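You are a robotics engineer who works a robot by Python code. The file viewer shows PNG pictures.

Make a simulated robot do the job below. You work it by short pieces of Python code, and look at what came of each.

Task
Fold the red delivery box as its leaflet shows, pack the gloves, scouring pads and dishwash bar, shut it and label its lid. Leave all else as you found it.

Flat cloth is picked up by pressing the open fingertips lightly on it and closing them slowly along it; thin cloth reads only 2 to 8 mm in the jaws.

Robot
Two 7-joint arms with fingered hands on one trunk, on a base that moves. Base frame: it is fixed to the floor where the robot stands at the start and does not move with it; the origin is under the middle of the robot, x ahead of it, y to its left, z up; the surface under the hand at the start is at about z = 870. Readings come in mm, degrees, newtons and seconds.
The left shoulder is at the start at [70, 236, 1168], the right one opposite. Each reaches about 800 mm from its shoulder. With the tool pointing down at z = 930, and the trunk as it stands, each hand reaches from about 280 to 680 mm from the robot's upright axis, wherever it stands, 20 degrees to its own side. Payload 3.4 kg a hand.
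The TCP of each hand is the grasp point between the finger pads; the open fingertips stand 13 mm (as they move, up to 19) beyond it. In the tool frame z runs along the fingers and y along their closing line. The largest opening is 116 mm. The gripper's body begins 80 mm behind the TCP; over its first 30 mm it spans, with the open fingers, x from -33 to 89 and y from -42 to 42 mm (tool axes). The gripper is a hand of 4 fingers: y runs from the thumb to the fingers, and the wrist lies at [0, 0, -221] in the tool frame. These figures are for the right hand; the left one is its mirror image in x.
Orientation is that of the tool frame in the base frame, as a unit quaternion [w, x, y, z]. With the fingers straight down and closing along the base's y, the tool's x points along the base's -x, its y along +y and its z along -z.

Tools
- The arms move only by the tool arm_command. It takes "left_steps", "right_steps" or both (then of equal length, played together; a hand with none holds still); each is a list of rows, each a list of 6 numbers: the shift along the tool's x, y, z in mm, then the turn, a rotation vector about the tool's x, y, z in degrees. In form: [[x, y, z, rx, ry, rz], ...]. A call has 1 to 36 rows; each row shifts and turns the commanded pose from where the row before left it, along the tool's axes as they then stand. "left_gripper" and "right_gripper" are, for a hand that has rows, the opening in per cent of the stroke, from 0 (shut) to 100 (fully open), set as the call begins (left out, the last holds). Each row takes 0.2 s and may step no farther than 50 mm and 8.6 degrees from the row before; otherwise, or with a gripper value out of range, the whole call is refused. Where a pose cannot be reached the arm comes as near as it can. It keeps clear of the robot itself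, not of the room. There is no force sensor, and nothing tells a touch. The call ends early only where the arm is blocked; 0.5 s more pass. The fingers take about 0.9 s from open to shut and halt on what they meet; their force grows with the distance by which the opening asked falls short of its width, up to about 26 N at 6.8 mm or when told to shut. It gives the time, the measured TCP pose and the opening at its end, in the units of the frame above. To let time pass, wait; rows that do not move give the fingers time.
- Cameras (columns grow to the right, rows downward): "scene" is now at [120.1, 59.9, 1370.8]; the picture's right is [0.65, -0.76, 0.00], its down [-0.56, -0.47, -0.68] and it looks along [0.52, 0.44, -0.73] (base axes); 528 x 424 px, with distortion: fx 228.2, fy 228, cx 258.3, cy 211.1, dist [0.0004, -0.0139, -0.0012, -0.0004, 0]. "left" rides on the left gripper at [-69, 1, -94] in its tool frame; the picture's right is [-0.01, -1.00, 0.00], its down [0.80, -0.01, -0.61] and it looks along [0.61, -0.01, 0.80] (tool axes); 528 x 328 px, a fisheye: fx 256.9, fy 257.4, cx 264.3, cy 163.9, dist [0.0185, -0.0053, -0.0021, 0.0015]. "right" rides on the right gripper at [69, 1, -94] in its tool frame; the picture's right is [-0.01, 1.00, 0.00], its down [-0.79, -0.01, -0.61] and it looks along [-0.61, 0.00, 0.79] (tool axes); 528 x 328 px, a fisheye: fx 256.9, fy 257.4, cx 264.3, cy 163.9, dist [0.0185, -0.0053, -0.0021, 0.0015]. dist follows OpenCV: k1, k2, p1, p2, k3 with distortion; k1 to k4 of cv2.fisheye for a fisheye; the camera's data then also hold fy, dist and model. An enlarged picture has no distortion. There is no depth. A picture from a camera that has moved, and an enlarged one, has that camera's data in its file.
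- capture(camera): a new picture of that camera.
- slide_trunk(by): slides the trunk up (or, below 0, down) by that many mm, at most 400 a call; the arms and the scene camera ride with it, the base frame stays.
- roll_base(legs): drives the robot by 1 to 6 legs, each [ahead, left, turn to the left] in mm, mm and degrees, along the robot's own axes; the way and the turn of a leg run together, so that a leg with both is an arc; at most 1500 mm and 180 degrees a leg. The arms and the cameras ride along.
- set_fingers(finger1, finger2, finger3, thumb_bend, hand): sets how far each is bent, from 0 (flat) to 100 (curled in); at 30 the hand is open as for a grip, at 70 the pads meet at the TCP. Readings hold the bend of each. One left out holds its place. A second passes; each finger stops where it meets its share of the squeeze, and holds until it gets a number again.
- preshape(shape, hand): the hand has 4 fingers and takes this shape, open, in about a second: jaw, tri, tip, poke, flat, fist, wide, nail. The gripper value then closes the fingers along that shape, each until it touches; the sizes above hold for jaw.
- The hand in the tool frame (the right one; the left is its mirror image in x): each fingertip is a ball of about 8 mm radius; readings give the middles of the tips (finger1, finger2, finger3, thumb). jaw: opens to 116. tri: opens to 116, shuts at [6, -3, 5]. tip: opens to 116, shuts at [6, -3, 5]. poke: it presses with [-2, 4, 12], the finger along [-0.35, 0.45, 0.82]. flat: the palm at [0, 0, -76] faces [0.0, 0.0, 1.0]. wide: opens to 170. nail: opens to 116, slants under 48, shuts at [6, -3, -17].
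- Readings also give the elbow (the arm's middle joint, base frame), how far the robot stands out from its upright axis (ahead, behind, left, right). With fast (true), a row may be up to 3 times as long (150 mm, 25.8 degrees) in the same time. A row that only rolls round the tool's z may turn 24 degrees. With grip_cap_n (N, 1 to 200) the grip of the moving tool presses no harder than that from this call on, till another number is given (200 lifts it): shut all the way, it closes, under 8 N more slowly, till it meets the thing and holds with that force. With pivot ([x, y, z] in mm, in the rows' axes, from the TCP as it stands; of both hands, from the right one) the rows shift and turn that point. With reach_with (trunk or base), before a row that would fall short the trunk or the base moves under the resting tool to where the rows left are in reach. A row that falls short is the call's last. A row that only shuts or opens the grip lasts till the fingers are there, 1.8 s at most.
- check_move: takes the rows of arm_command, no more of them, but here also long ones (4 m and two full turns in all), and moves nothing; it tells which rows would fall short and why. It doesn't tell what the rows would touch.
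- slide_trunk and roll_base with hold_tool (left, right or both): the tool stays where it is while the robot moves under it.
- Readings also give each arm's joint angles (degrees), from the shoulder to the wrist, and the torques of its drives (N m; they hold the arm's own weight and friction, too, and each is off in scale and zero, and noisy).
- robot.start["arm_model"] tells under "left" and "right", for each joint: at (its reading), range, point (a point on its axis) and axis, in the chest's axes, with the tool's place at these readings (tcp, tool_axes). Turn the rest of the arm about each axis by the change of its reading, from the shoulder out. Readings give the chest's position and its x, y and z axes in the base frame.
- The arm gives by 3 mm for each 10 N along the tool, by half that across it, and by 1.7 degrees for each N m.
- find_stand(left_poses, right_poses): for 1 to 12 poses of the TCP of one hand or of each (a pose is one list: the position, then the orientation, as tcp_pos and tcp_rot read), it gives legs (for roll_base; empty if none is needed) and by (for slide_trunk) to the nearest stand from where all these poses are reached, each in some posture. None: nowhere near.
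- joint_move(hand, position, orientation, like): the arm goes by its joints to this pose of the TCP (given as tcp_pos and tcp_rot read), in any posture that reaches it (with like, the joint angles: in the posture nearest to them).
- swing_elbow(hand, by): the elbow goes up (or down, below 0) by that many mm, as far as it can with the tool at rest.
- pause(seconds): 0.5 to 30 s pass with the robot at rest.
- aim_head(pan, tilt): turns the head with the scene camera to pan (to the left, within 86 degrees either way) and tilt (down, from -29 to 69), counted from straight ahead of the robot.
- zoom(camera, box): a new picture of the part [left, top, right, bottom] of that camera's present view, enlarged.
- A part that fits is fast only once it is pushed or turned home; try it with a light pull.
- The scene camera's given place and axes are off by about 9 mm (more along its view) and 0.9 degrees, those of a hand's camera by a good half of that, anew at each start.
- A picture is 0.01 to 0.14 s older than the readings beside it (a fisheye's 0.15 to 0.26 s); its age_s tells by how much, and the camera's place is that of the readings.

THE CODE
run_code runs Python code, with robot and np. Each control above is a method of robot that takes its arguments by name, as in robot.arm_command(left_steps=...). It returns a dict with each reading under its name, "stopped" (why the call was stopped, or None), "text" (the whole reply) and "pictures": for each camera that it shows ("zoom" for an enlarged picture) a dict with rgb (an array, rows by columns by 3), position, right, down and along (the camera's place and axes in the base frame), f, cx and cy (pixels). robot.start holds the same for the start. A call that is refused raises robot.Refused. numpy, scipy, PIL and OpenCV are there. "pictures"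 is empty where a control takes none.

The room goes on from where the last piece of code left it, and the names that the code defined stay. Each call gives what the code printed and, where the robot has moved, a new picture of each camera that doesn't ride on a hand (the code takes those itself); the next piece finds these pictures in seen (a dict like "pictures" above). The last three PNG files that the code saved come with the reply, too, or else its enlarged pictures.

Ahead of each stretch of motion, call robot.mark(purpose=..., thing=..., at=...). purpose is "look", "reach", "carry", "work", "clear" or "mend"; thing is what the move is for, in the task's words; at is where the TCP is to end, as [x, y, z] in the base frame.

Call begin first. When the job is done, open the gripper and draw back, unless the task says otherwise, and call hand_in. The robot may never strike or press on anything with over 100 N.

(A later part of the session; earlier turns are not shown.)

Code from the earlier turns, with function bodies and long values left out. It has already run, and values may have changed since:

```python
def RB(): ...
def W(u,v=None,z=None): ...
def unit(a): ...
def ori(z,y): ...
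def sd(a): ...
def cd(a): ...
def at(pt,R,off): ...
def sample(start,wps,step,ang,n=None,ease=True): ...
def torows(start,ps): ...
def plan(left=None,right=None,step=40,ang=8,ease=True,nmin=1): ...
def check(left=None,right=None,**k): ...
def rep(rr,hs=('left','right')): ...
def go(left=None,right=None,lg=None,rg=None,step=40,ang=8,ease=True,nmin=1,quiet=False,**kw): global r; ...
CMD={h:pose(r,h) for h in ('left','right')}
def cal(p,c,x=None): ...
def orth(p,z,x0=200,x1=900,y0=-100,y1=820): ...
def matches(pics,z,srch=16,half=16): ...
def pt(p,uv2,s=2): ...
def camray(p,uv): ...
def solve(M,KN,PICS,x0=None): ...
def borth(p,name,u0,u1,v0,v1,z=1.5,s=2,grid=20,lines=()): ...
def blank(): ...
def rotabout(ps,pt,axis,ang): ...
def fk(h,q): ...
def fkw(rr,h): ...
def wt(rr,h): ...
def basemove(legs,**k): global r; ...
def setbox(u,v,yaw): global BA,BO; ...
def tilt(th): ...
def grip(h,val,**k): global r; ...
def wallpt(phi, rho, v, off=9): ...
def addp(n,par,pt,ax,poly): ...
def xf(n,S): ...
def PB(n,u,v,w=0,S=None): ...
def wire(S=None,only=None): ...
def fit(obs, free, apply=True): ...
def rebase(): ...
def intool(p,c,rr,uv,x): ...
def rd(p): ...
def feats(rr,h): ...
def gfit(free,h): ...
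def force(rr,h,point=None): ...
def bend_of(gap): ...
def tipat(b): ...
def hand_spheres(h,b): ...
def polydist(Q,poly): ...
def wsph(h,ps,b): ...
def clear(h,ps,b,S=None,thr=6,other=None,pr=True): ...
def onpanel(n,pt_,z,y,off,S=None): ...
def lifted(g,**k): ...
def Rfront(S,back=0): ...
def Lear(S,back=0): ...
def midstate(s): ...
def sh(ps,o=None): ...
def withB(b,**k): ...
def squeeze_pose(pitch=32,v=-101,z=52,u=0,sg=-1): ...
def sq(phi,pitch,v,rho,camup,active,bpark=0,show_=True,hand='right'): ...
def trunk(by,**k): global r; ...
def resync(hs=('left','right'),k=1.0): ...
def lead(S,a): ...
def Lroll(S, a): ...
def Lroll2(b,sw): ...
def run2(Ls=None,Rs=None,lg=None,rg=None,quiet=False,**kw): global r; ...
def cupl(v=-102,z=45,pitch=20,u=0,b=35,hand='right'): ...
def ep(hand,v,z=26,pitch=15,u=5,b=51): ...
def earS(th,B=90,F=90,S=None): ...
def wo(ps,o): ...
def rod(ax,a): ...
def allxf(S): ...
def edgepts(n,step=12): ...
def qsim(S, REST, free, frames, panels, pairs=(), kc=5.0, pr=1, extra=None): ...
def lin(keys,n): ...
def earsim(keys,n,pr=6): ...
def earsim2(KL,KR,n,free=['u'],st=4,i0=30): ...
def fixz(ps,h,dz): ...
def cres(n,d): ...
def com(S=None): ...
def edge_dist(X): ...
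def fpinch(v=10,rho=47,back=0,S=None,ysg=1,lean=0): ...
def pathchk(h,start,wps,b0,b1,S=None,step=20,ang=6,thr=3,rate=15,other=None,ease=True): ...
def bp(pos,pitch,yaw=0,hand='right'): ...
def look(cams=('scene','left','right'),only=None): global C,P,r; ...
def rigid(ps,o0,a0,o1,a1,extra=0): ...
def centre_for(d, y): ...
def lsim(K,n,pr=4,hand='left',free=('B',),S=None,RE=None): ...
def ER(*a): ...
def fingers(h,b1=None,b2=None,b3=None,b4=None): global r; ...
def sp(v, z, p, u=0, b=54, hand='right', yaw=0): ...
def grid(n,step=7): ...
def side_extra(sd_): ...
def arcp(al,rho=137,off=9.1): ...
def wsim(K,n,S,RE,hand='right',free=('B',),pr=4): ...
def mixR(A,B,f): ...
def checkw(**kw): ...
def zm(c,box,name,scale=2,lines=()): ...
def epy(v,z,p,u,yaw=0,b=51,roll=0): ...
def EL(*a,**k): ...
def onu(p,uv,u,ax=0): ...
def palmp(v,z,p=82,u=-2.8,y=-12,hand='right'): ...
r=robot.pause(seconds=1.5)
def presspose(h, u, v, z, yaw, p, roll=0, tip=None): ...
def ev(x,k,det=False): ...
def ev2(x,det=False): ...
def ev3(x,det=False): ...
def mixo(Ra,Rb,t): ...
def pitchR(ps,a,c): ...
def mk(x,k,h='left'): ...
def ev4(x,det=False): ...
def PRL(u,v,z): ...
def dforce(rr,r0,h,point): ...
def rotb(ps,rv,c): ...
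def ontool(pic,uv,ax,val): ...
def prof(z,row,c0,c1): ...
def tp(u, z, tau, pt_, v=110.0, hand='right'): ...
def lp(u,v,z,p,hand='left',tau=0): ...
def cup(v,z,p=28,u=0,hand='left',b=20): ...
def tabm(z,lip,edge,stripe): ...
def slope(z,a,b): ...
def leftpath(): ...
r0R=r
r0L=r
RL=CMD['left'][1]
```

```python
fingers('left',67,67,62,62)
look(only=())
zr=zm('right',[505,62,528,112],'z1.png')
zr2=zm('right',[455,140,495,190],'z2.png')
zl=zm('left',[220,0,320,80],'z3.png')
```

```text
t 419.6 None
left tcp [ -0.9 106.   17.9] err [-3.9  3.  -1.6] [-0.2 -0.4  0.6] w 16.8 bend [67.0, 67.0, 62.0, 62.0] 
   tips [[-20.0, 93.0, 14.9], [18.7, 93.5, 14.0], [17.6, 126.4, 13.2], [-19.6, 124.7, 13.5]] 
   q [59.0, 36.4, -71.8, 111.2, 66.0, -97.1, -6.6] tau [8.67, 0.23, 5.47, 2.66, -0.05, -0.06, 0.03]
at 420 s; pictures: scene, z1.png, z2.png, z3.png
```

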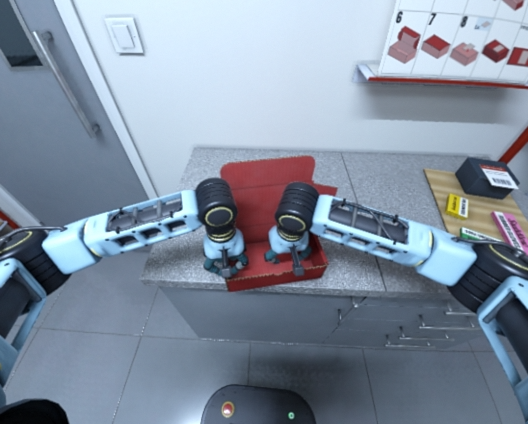

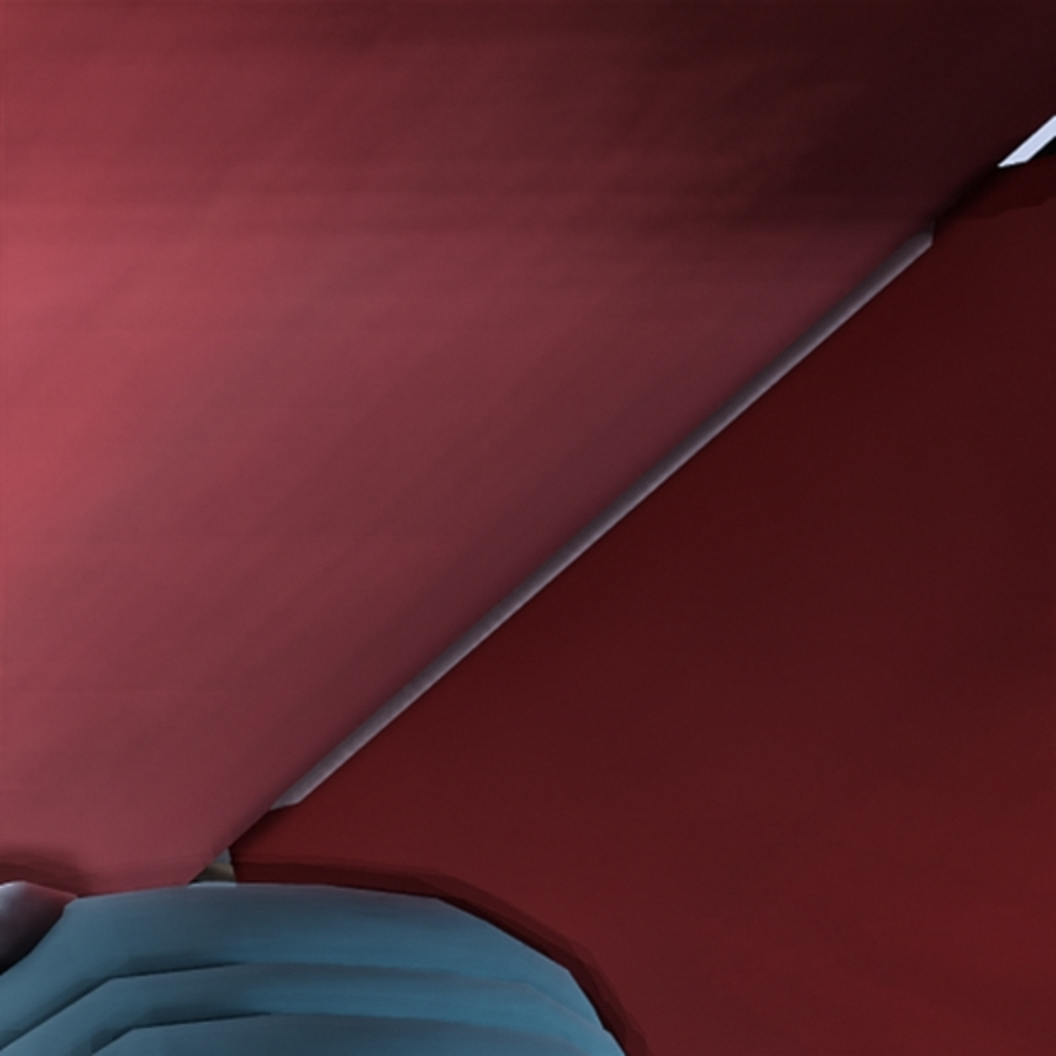

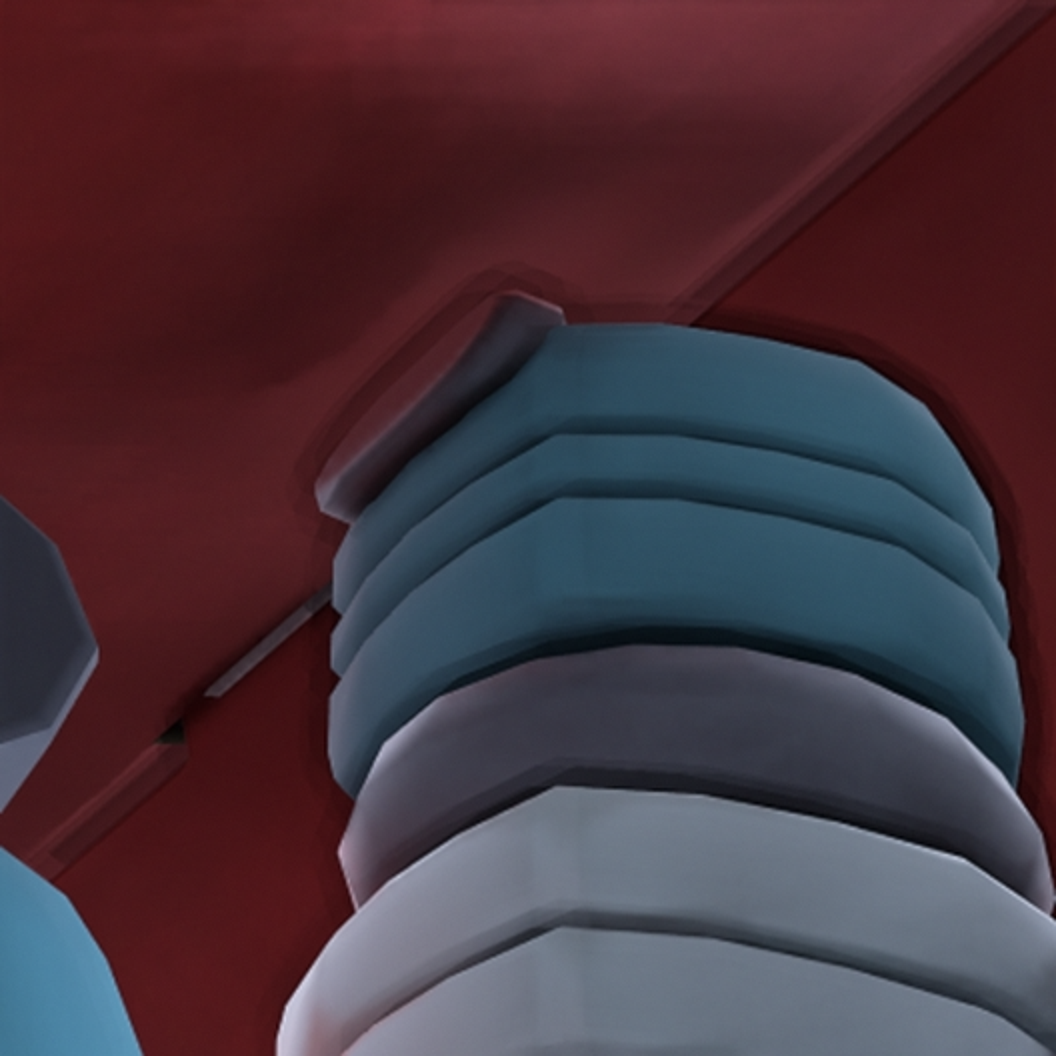

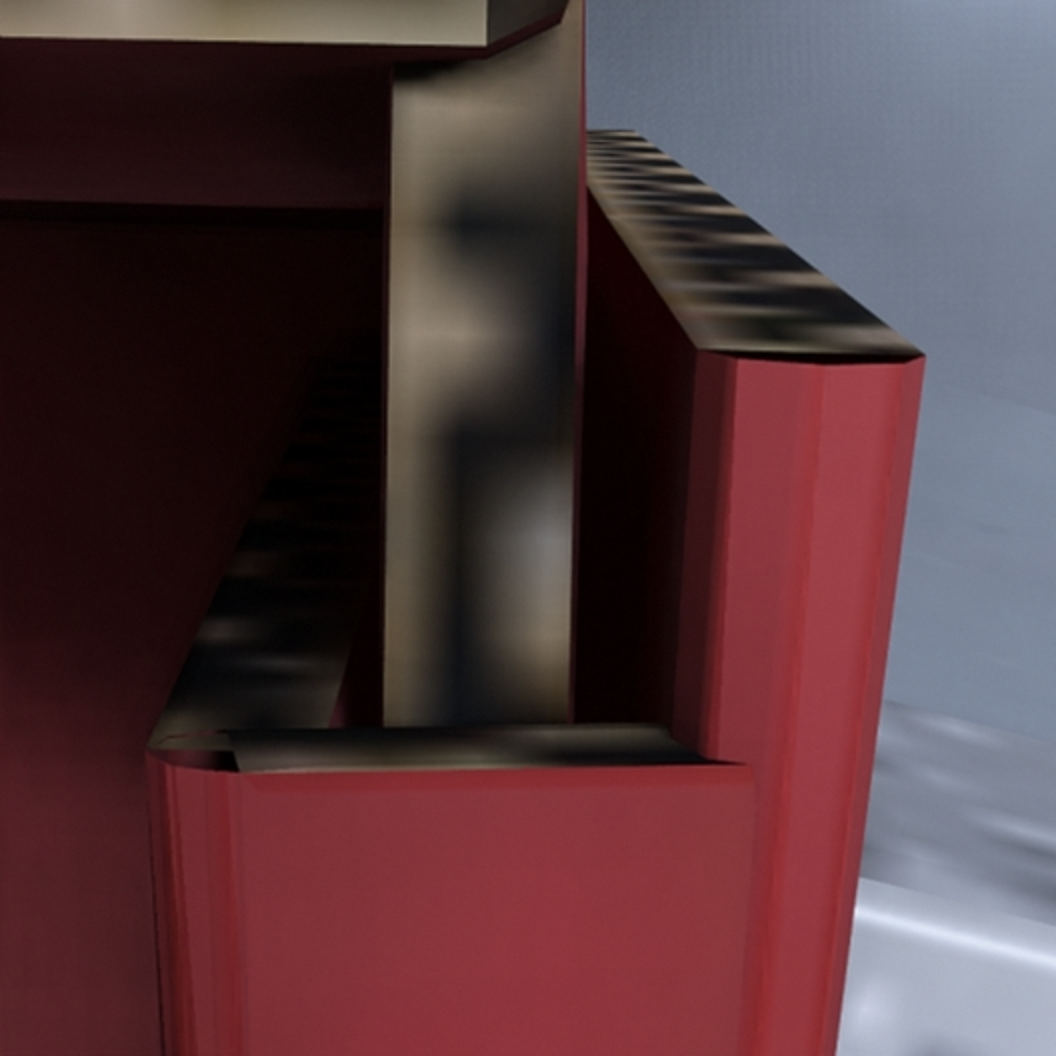

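```python
robot.mark(purpose='work',thing='top of the left inner wall',at=W(0,115,88).tolist())
go(left=[(W(3,106,40),RL),(W(3,108,80),RL),(W(3,111,100),RL)],step=22,lg=26,grip_cap_n=200)
go(left=[(W(3,112,96),RL)],step=2,lg=0,nmin=3)
rA=r
look(only=())
zr=zm('right',[450,50,528,190],'z1.png')
```

```text
t 421.9 rows 5
left tcp [ -0.9 112.2  98.6] err [-3.9  1.2 -1.4] [-0.2 -0.4  0.6] w 44.3 bend [55.0, 55.0, 55.0, 55.0] 
   tips [[-19.8, 82.4, 94.2], [18.2, 82.6, 94.0], [18.5, 143.3, 93.7], [-20.3, 141.6, 94.3]] 
   q [70.4, 38.5, -70.5, 114.8, 78.3, -102.4, -3.4] tau [8.57, -0.2, 5.77, 1.4, -0.07, -0.1, 0.08]
t 423.0 rows 3
left tcp [ -0.6 113.7  94.5] err [-3.6  1.7 -1.5] [-0.2 -0.4  0.6] w 17.1 bend [65.0, 65.0, 65.0, 64.0] 
   tips [[-18.7, 97.7, 89.5], [19.3, 97.9, 89.3], [18.8, 129.3, 89.8], [-19.9, 130.3, 90.4]] 
   q [70.0, 38.6, -70.7, 114.8, 77.9, -102.0, -3.6] tau [8.59, 1.16, 6.04, 2.03, -0.03, -0.01, 0.03]
at 424 s; pictures: scene, left.png, right.png, z1.png
```

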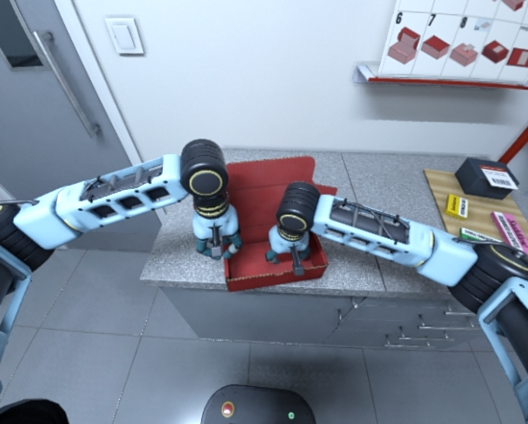

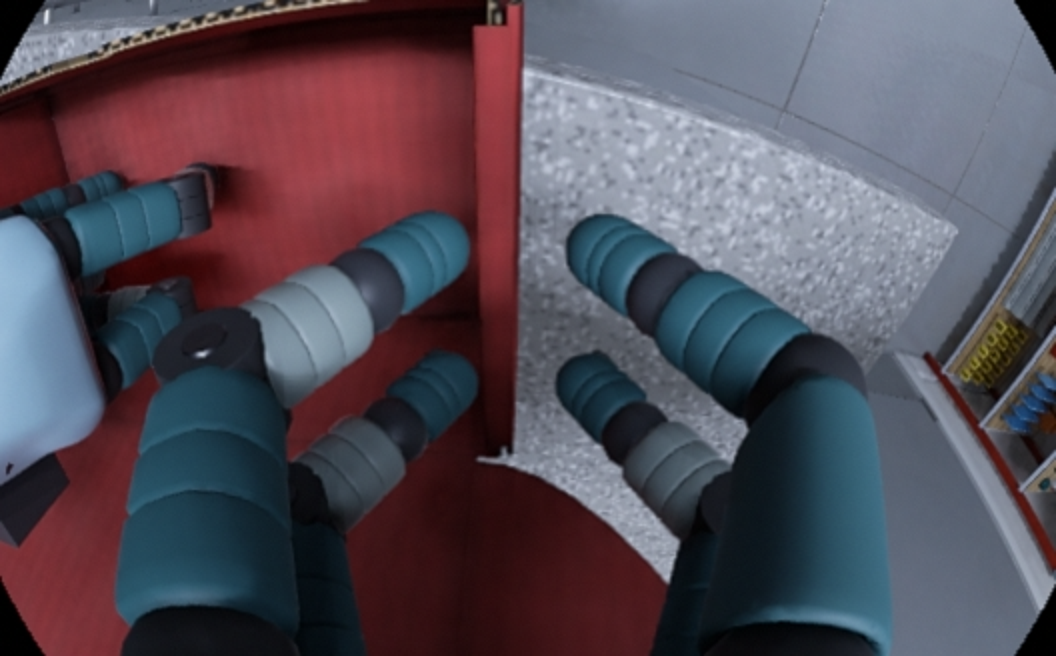

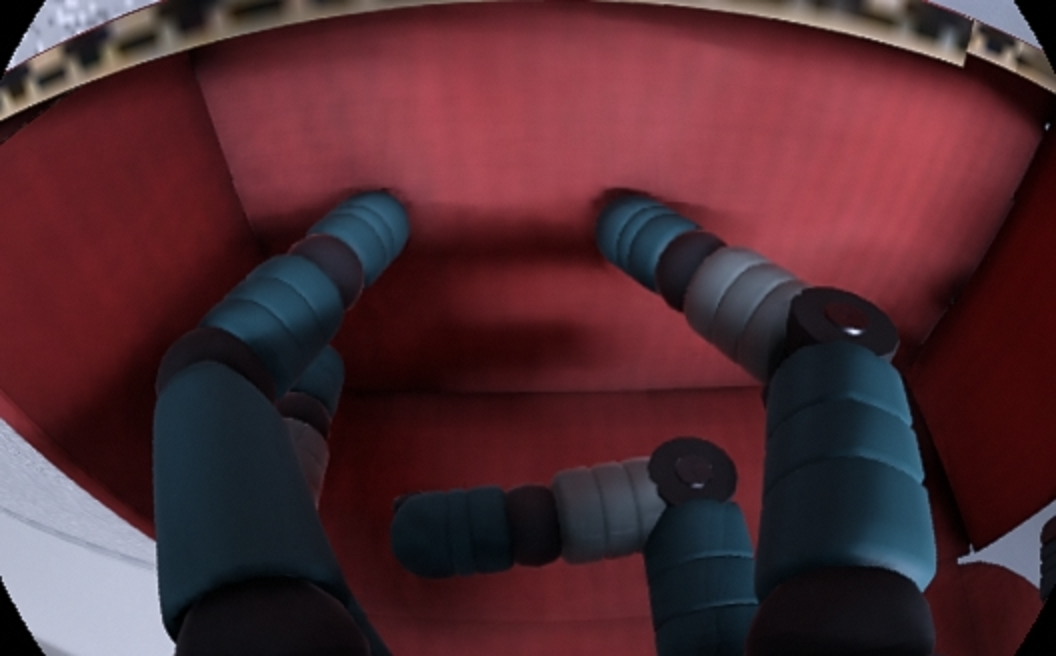

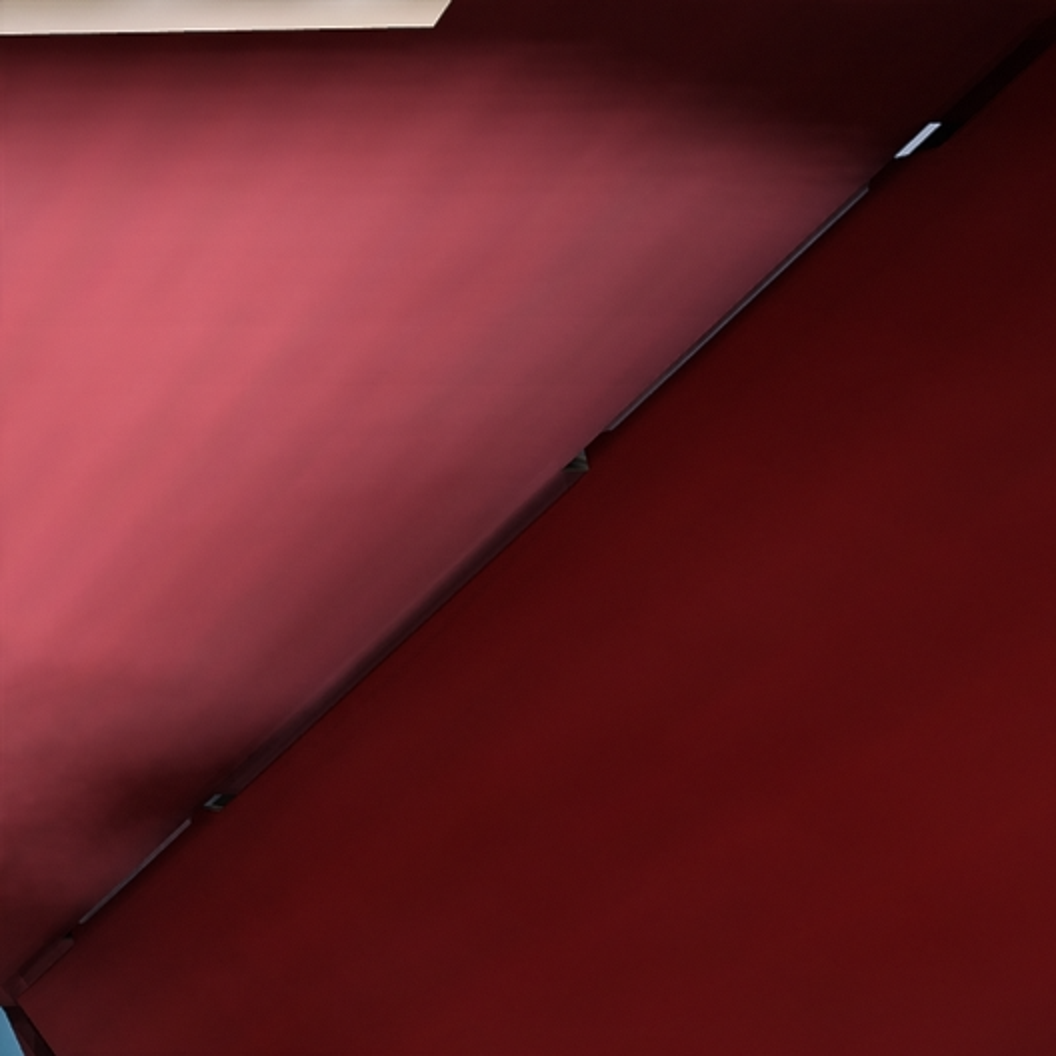

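```python
go(left=[(W(3,113.5,94),RL),(W(3,113.5,82),RL)],step=3,lg=0)
print(dforce(r,rA,'left',[0,8,5]))
look(only=())
zr=zm('right',[450,50,528,190],'z1.png')
```

```text
t 425.0 rows 6
left tcp [ -1.3 114.9  88.6] err [-4.3  1.4  6.6] [-0.5 -0.6  0.6] w 0.0 bend [72.0, 72.0, 71.0, 72.0] 
   tips [[-20.4, 112.1, 84.5], [17.7, 111.8, 84.4], [18.1, 119.8, 83.7], [-19.2, 120.9, 85.4]] 
   q [69.2, 39.0, -71.2, 114.9, 76.9, -101.0, -4.0] tau [3.63, 0.49, 0.01, 0.6, 0.04, 0.08, 0.02]
[ -0.   -1.3 -18. ]
at 425 s; pictures: scene, left.png, right.png, z1.png
```

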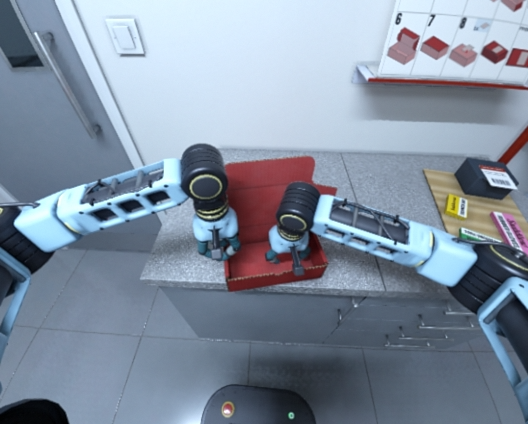

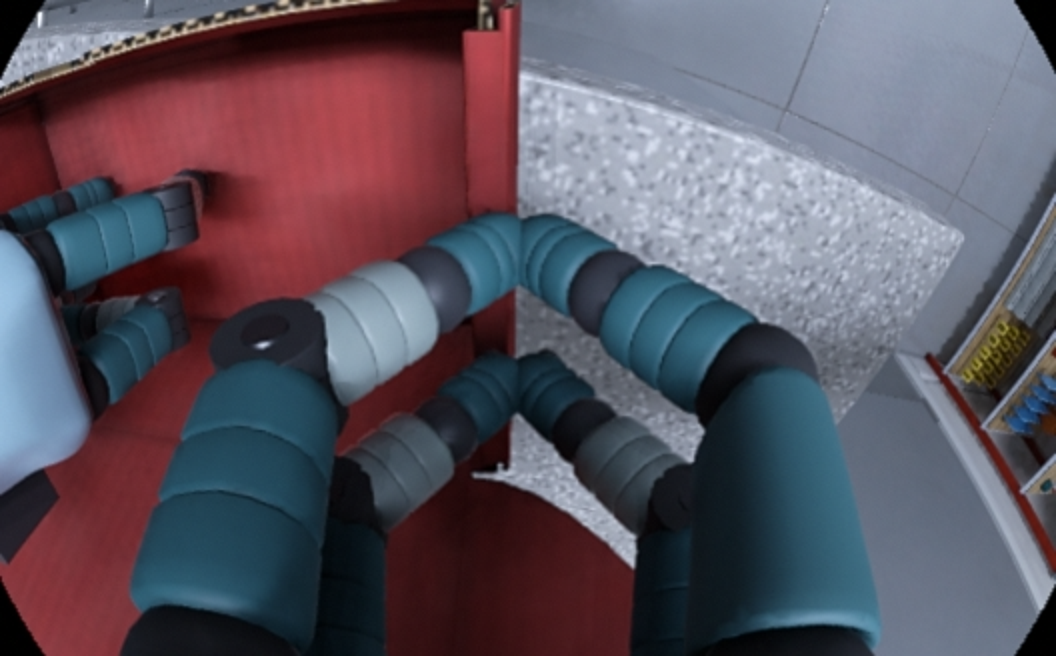

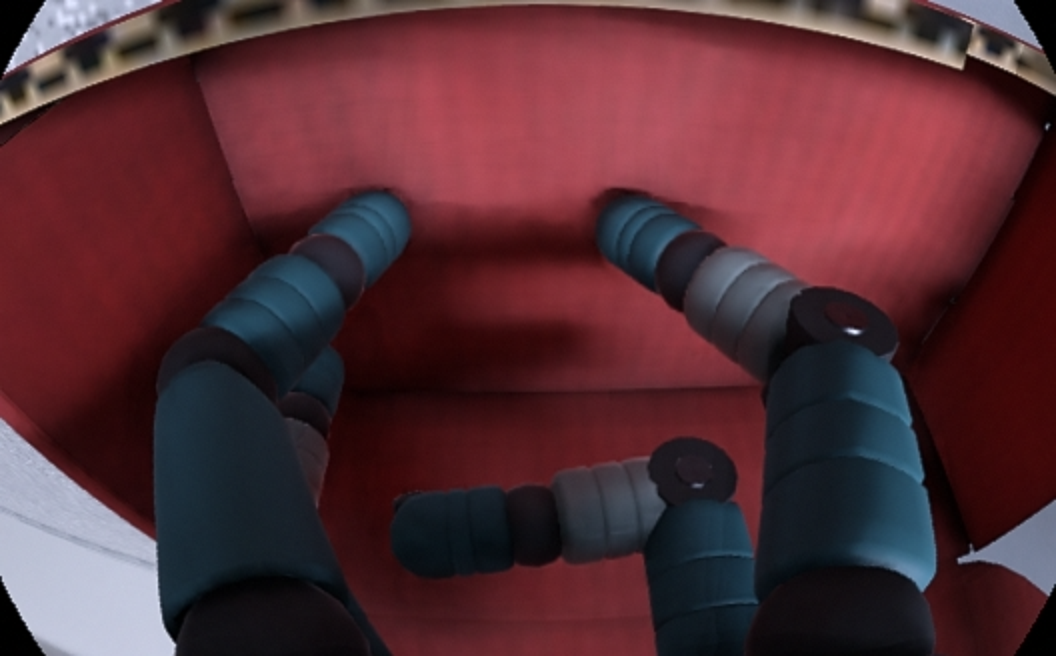

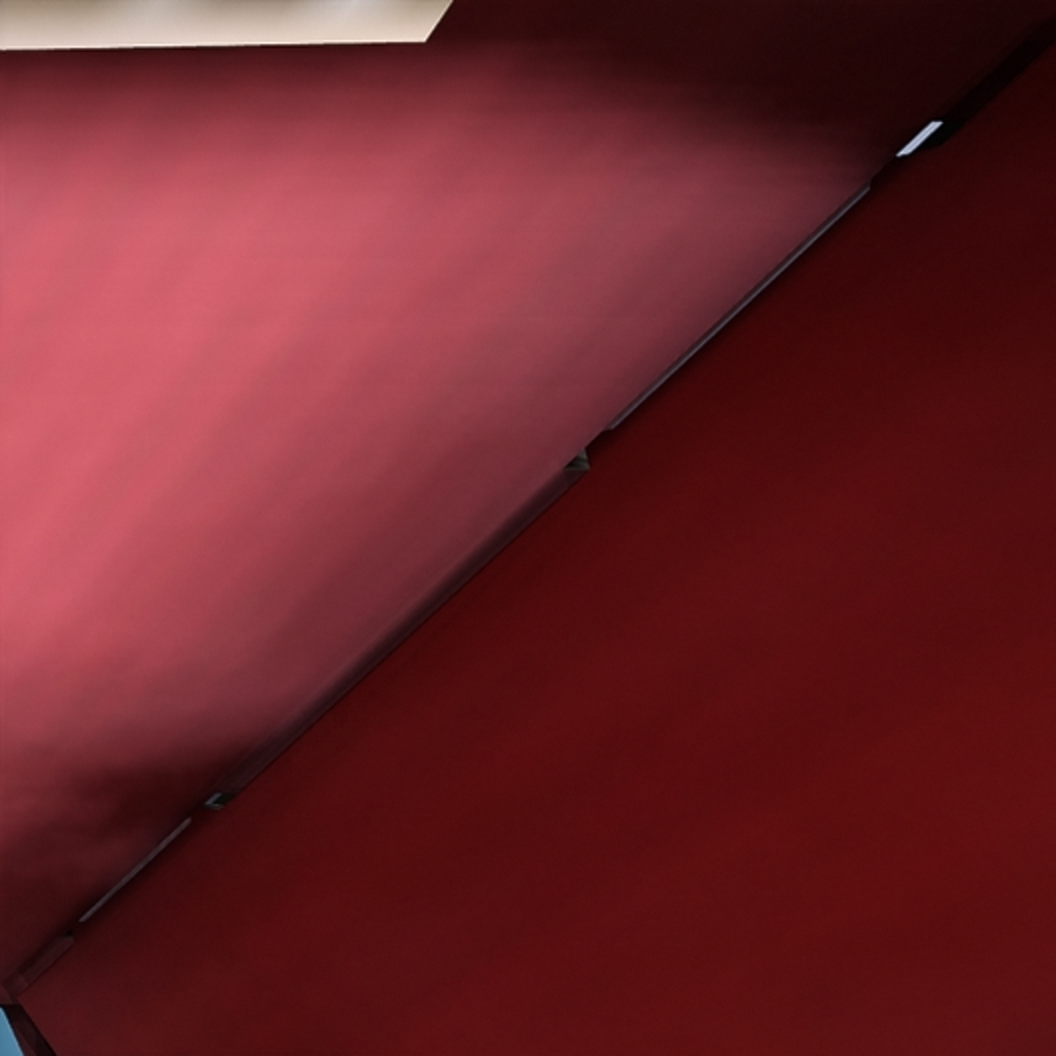

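```python
go(left=[(W(3,111,92),RL),(W(3,102,92),RL),(W(3,101.3,81),RL)],step=5,lg=0)
print(dforce(r,rA,'left',[0,-4,5]))
look(only=())
zr=zm('right',[450,50,528,190],'z1.png')
```

```text
t 426.9 rows 8
left tcp [ -0.4 103.9  88.1] err [-3.4  2.6  7.1] [-0.1 -1.   0.8] w 0.0 bend [72.0, 71.0, 72.0, 72.0] 
   tips [[-18.3, 99.2, 83.4], [19.0, 99.2, 84.0], [18.8, 107.9, 84.1], [-19.4, 110.5, 84.7]] 
   q [69.6, 36.3, -71.6, 113.2, 76.0, -101.5, -2.9] tau [3.21, -0.77, -0.88, -0.06, 0.06, 0.75, -0.06]
[  0.4  -3.2 -21.5]
at 427 s; pictures: scene, left.png, right.png, z1.png
```

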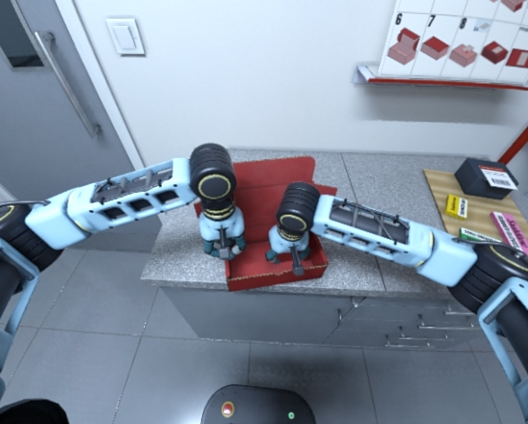

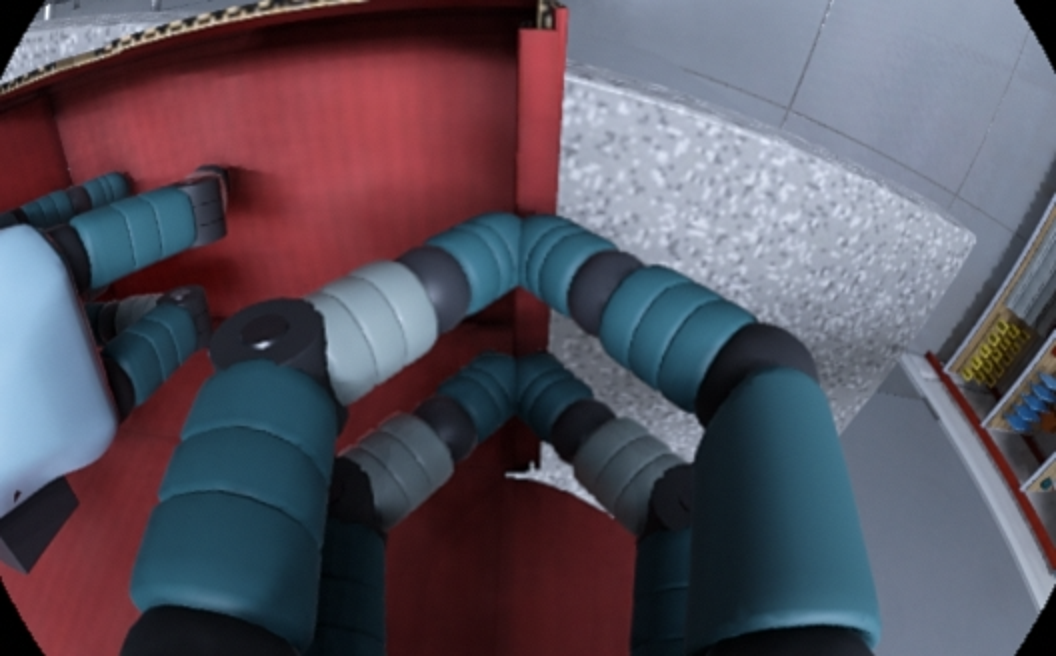

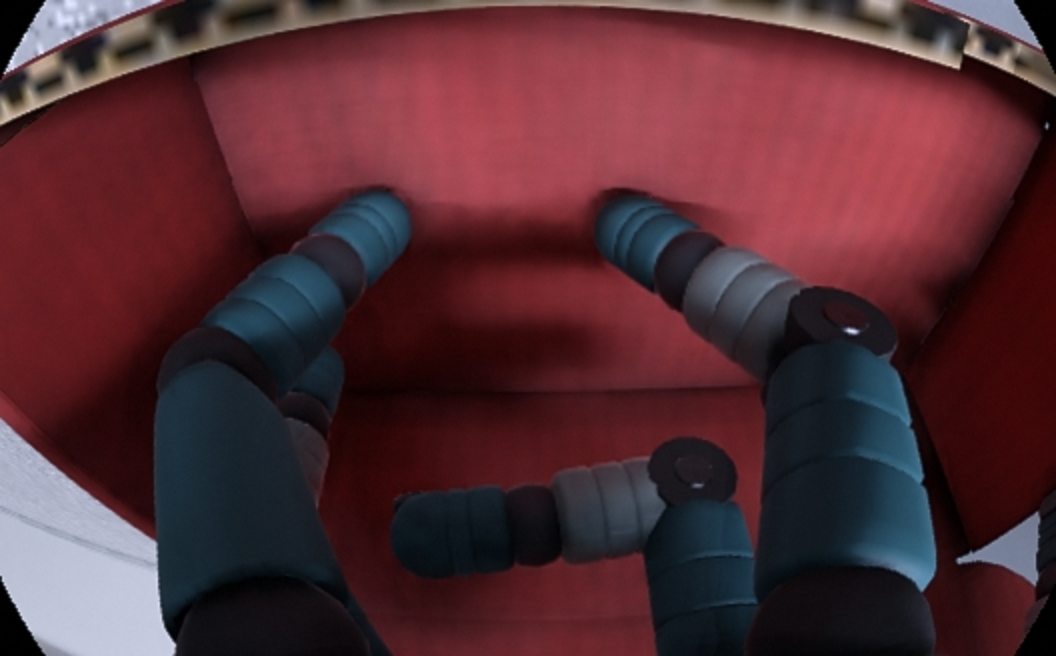

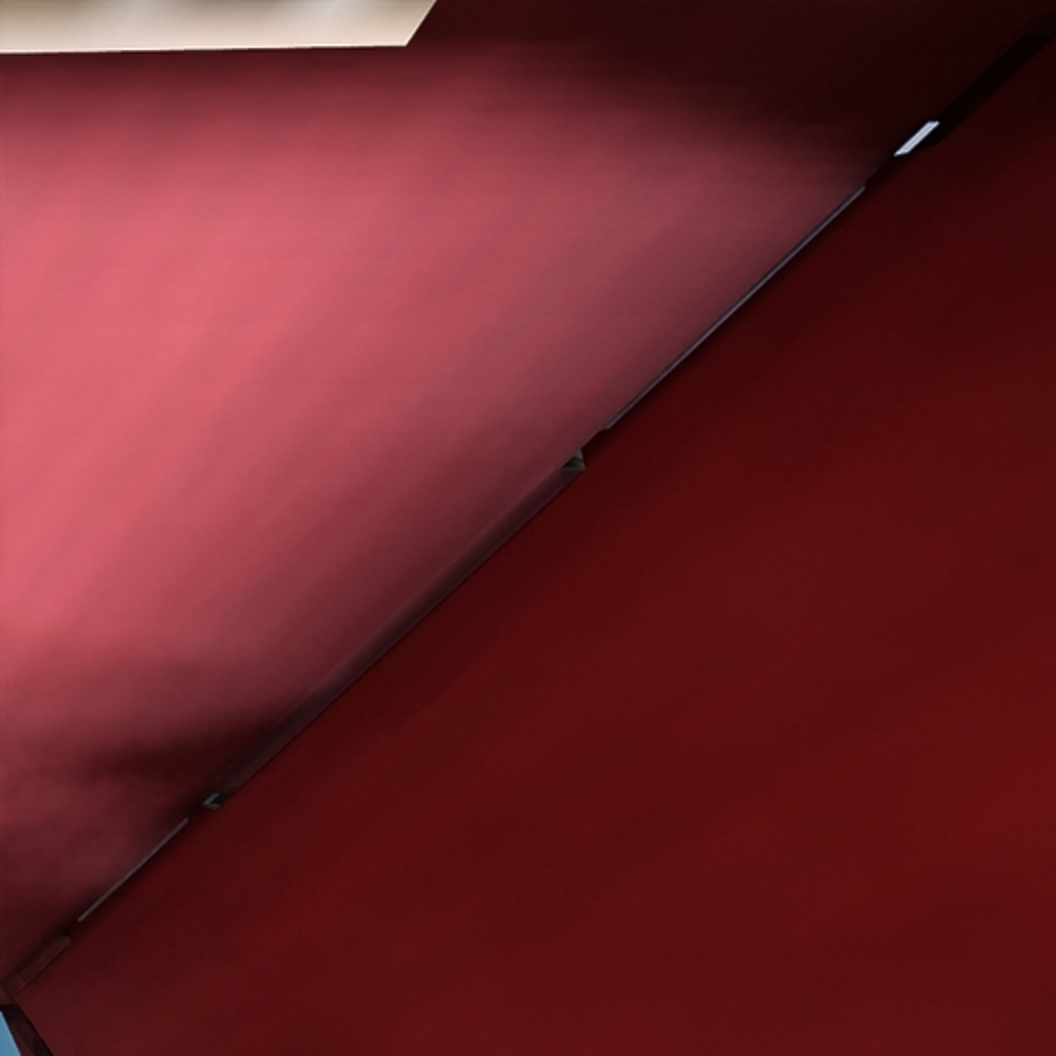

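```python
z1=zm('right',[85,25,135,105],'z1.png')
z2=zm('right',[500,55,528,105],'z2.png')
z3=zm('left',[10,45,50,100],'z3.png')
```

```text
at 427 s; pictures: z1.png, z2.png, z3.png
```

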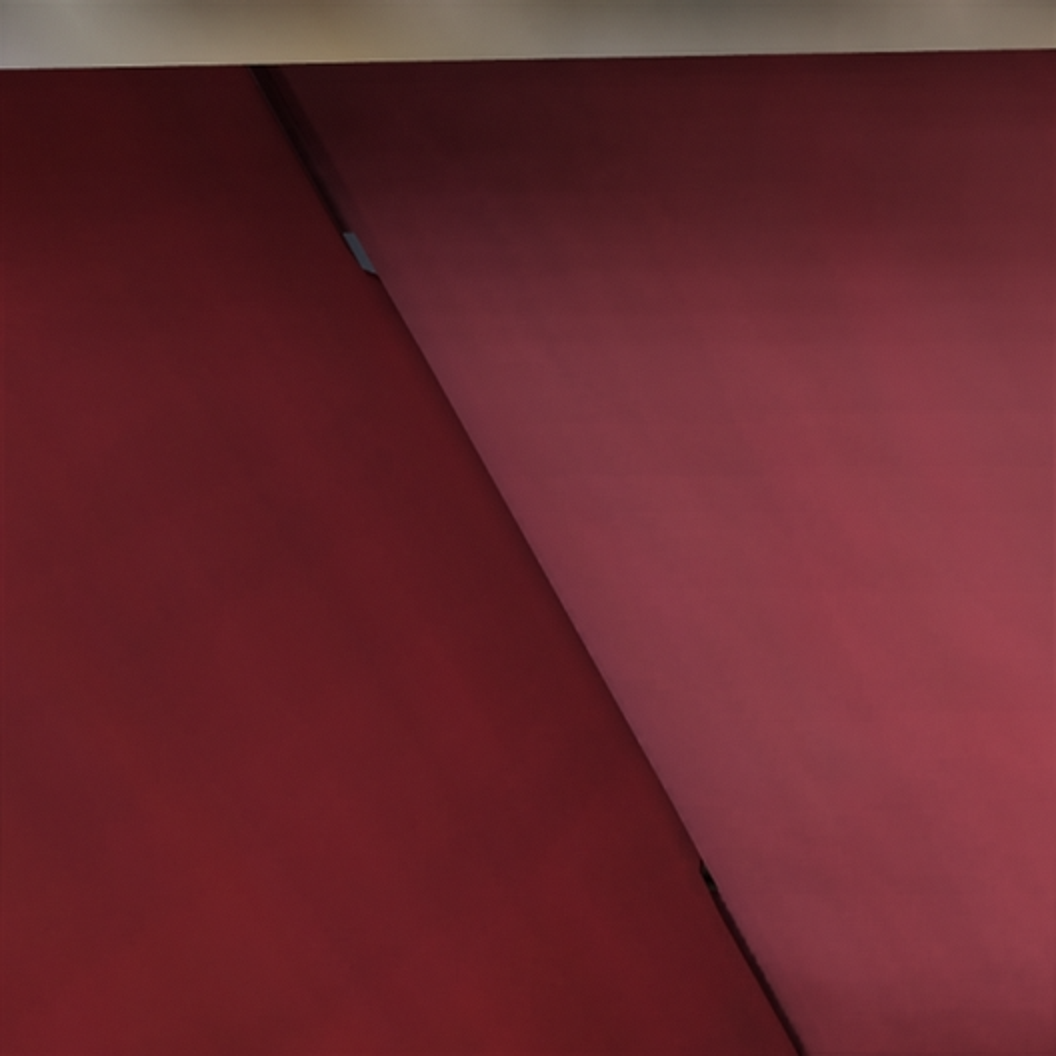

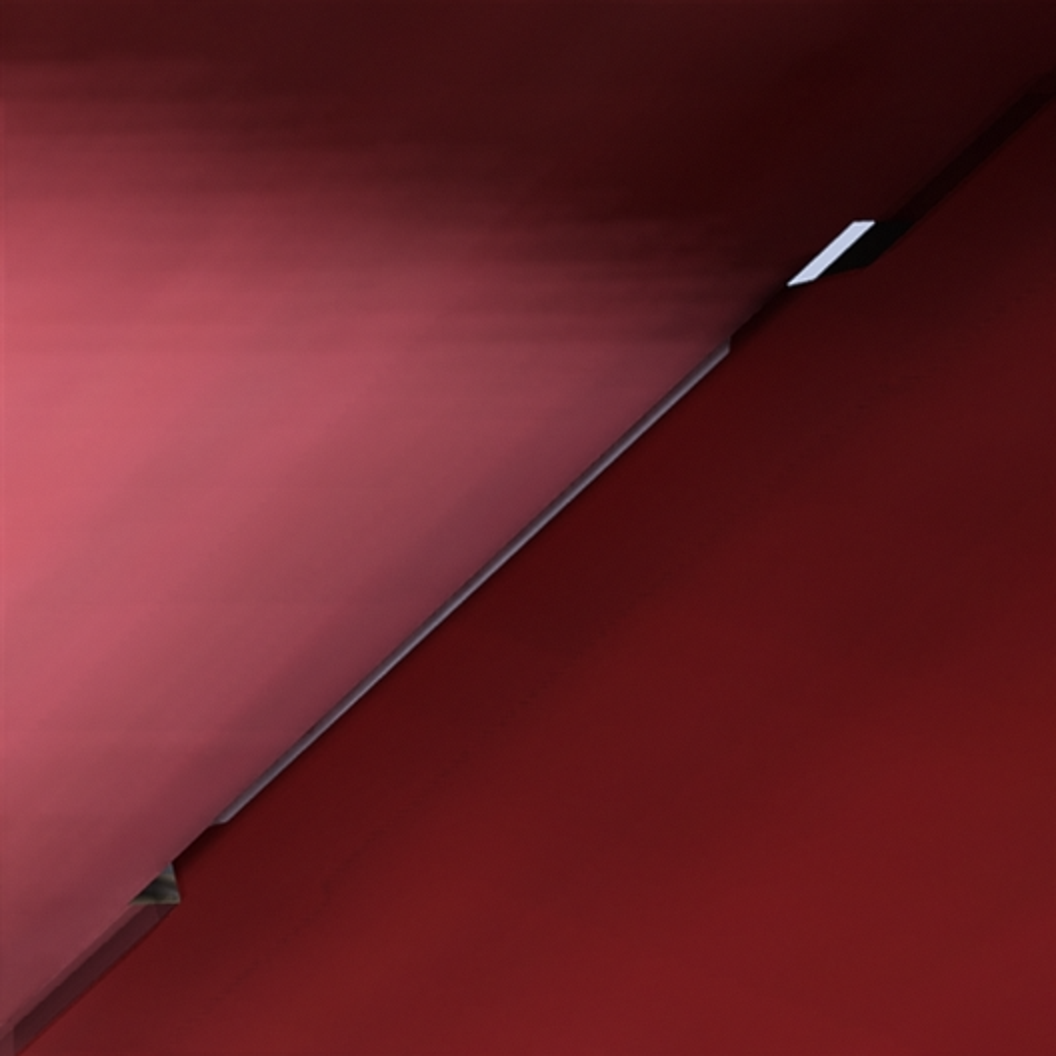

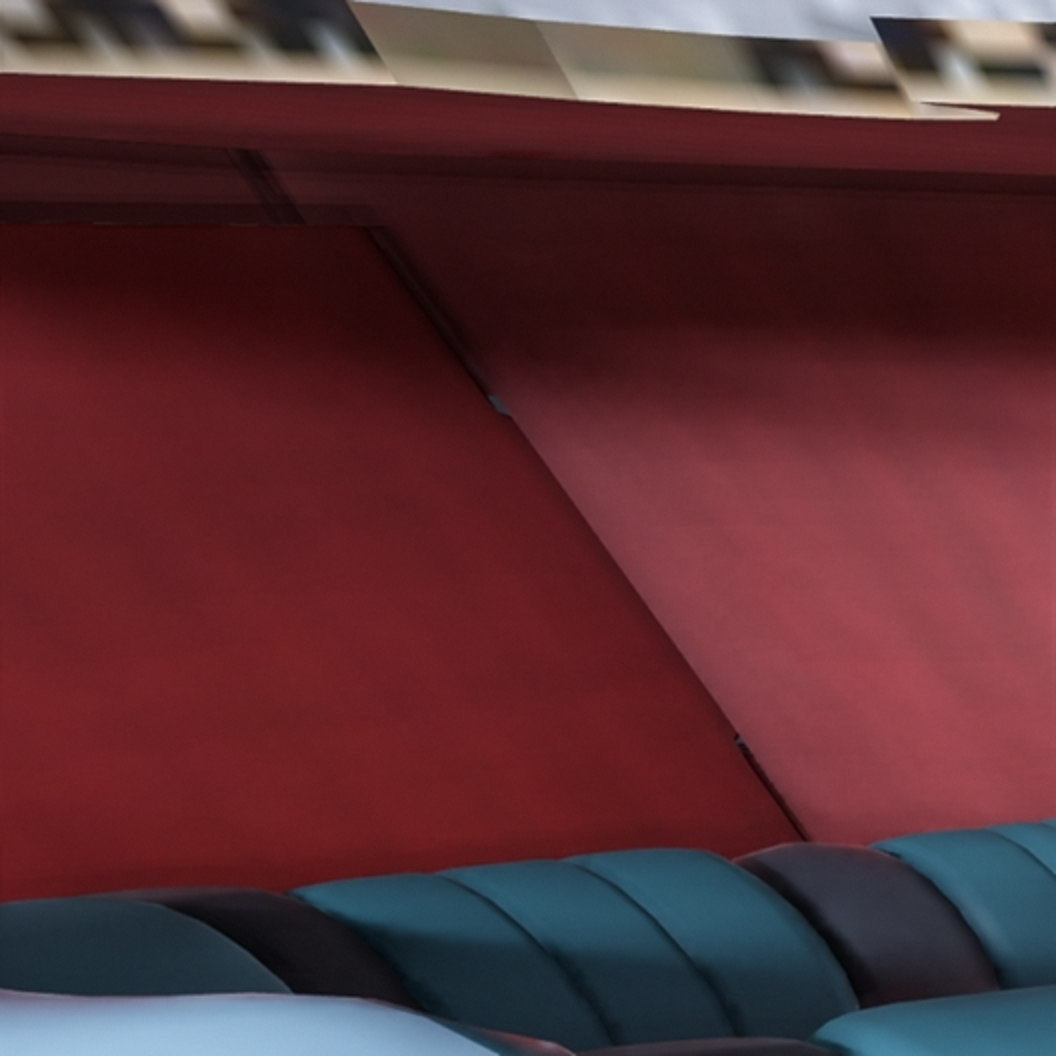

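```python
go(left=[(W(3,100,91),RL),(W(3,98,90),RL),(W(3,98,78),RL)],step=5,lg=0)
print(dforce(r,rA,'left',[0,-4,5]))
look(only=())
z2=zm('right',[500,55,528,105],'z2.png')
```

```text
t 428.3 rows 6
left tcp [ -0.8 100.1  88.1] err [-3.8  2.1 10.1] [-0.  -0.9  0.7] w 0.0 bend [72.0, 71.0, 72.0, 73.0] 
   tips [[-18.7, 95.5, 83.4], [18.6, 95.4, 83.9], [18.5, 104.1, 84.1], [-20.2, 105.3, 84.4]] 
   q [69.5, 35.6, -71.7, 112.7, 75.8, -101.6, -2.8] tau [2.11, -1.16, -2.0, 0.16, 0.15, 0.79, -0.03]
[ -0.1  -3.4 -24.5]
at 428 s; pictures: scene, left.png, right.png, z2.png
```

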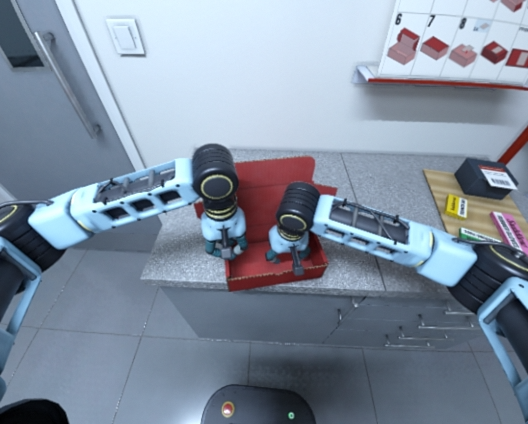

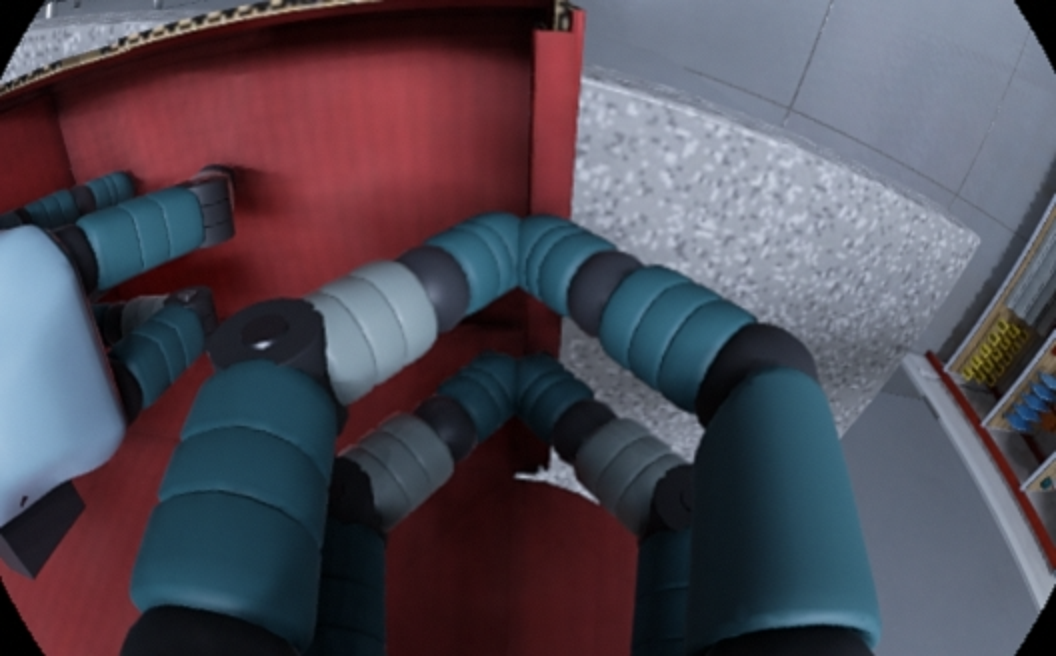

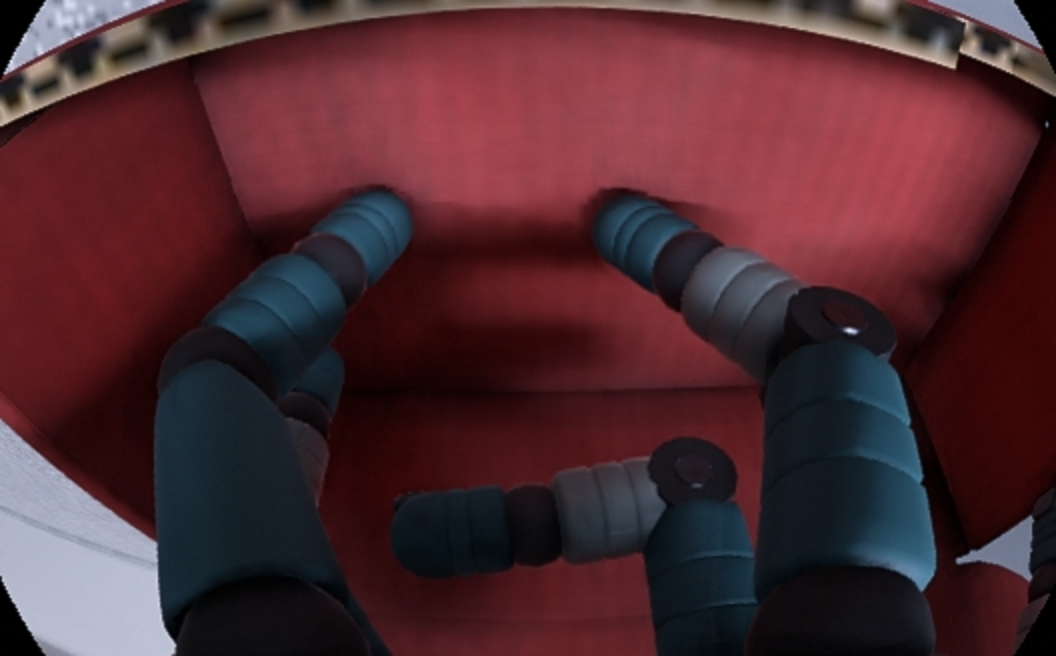

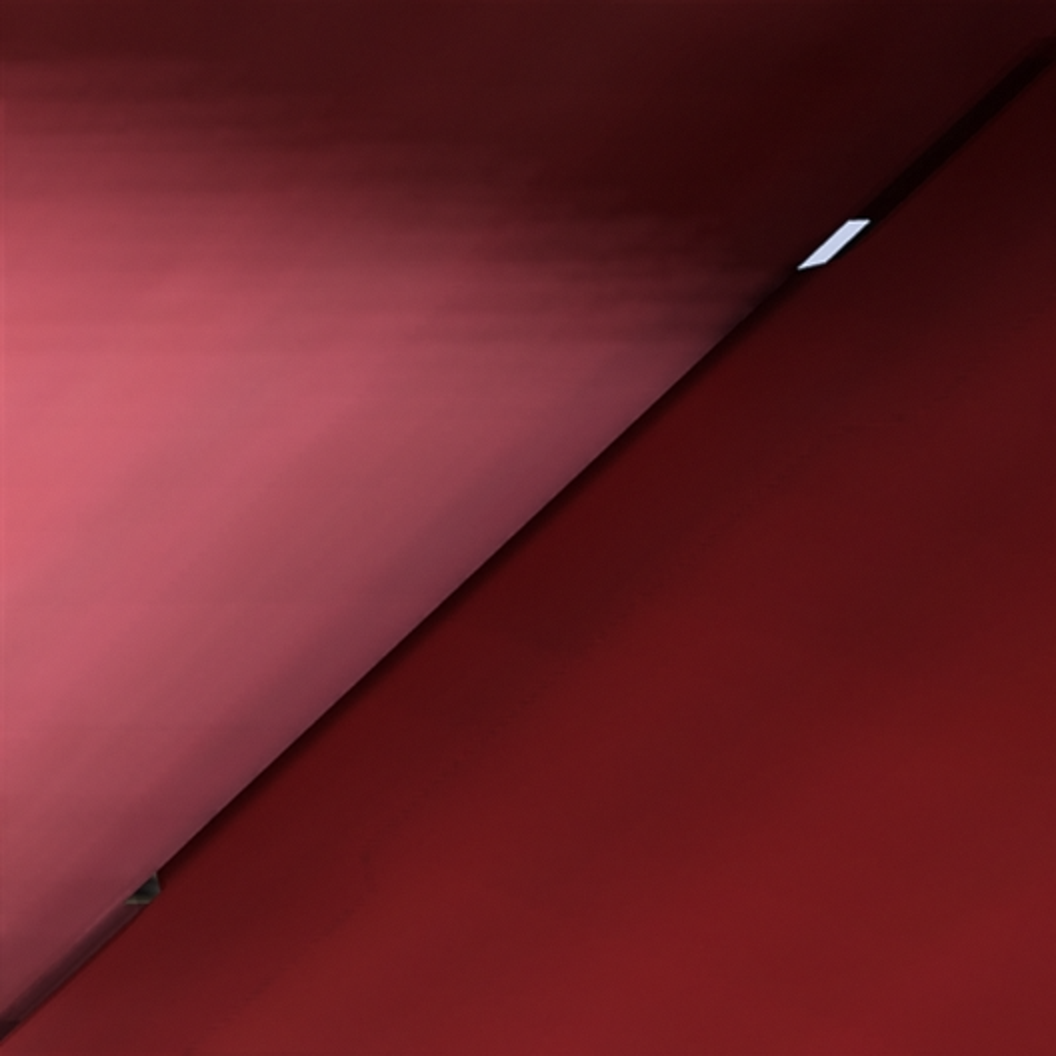

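```python
z2=zm('right',[455,140,495,190],'z1.png')
zs=zm('scene',[400,140,528,268],'z2.png')
```

```text
at 428 s; pictures: z1.png, z2.png
```

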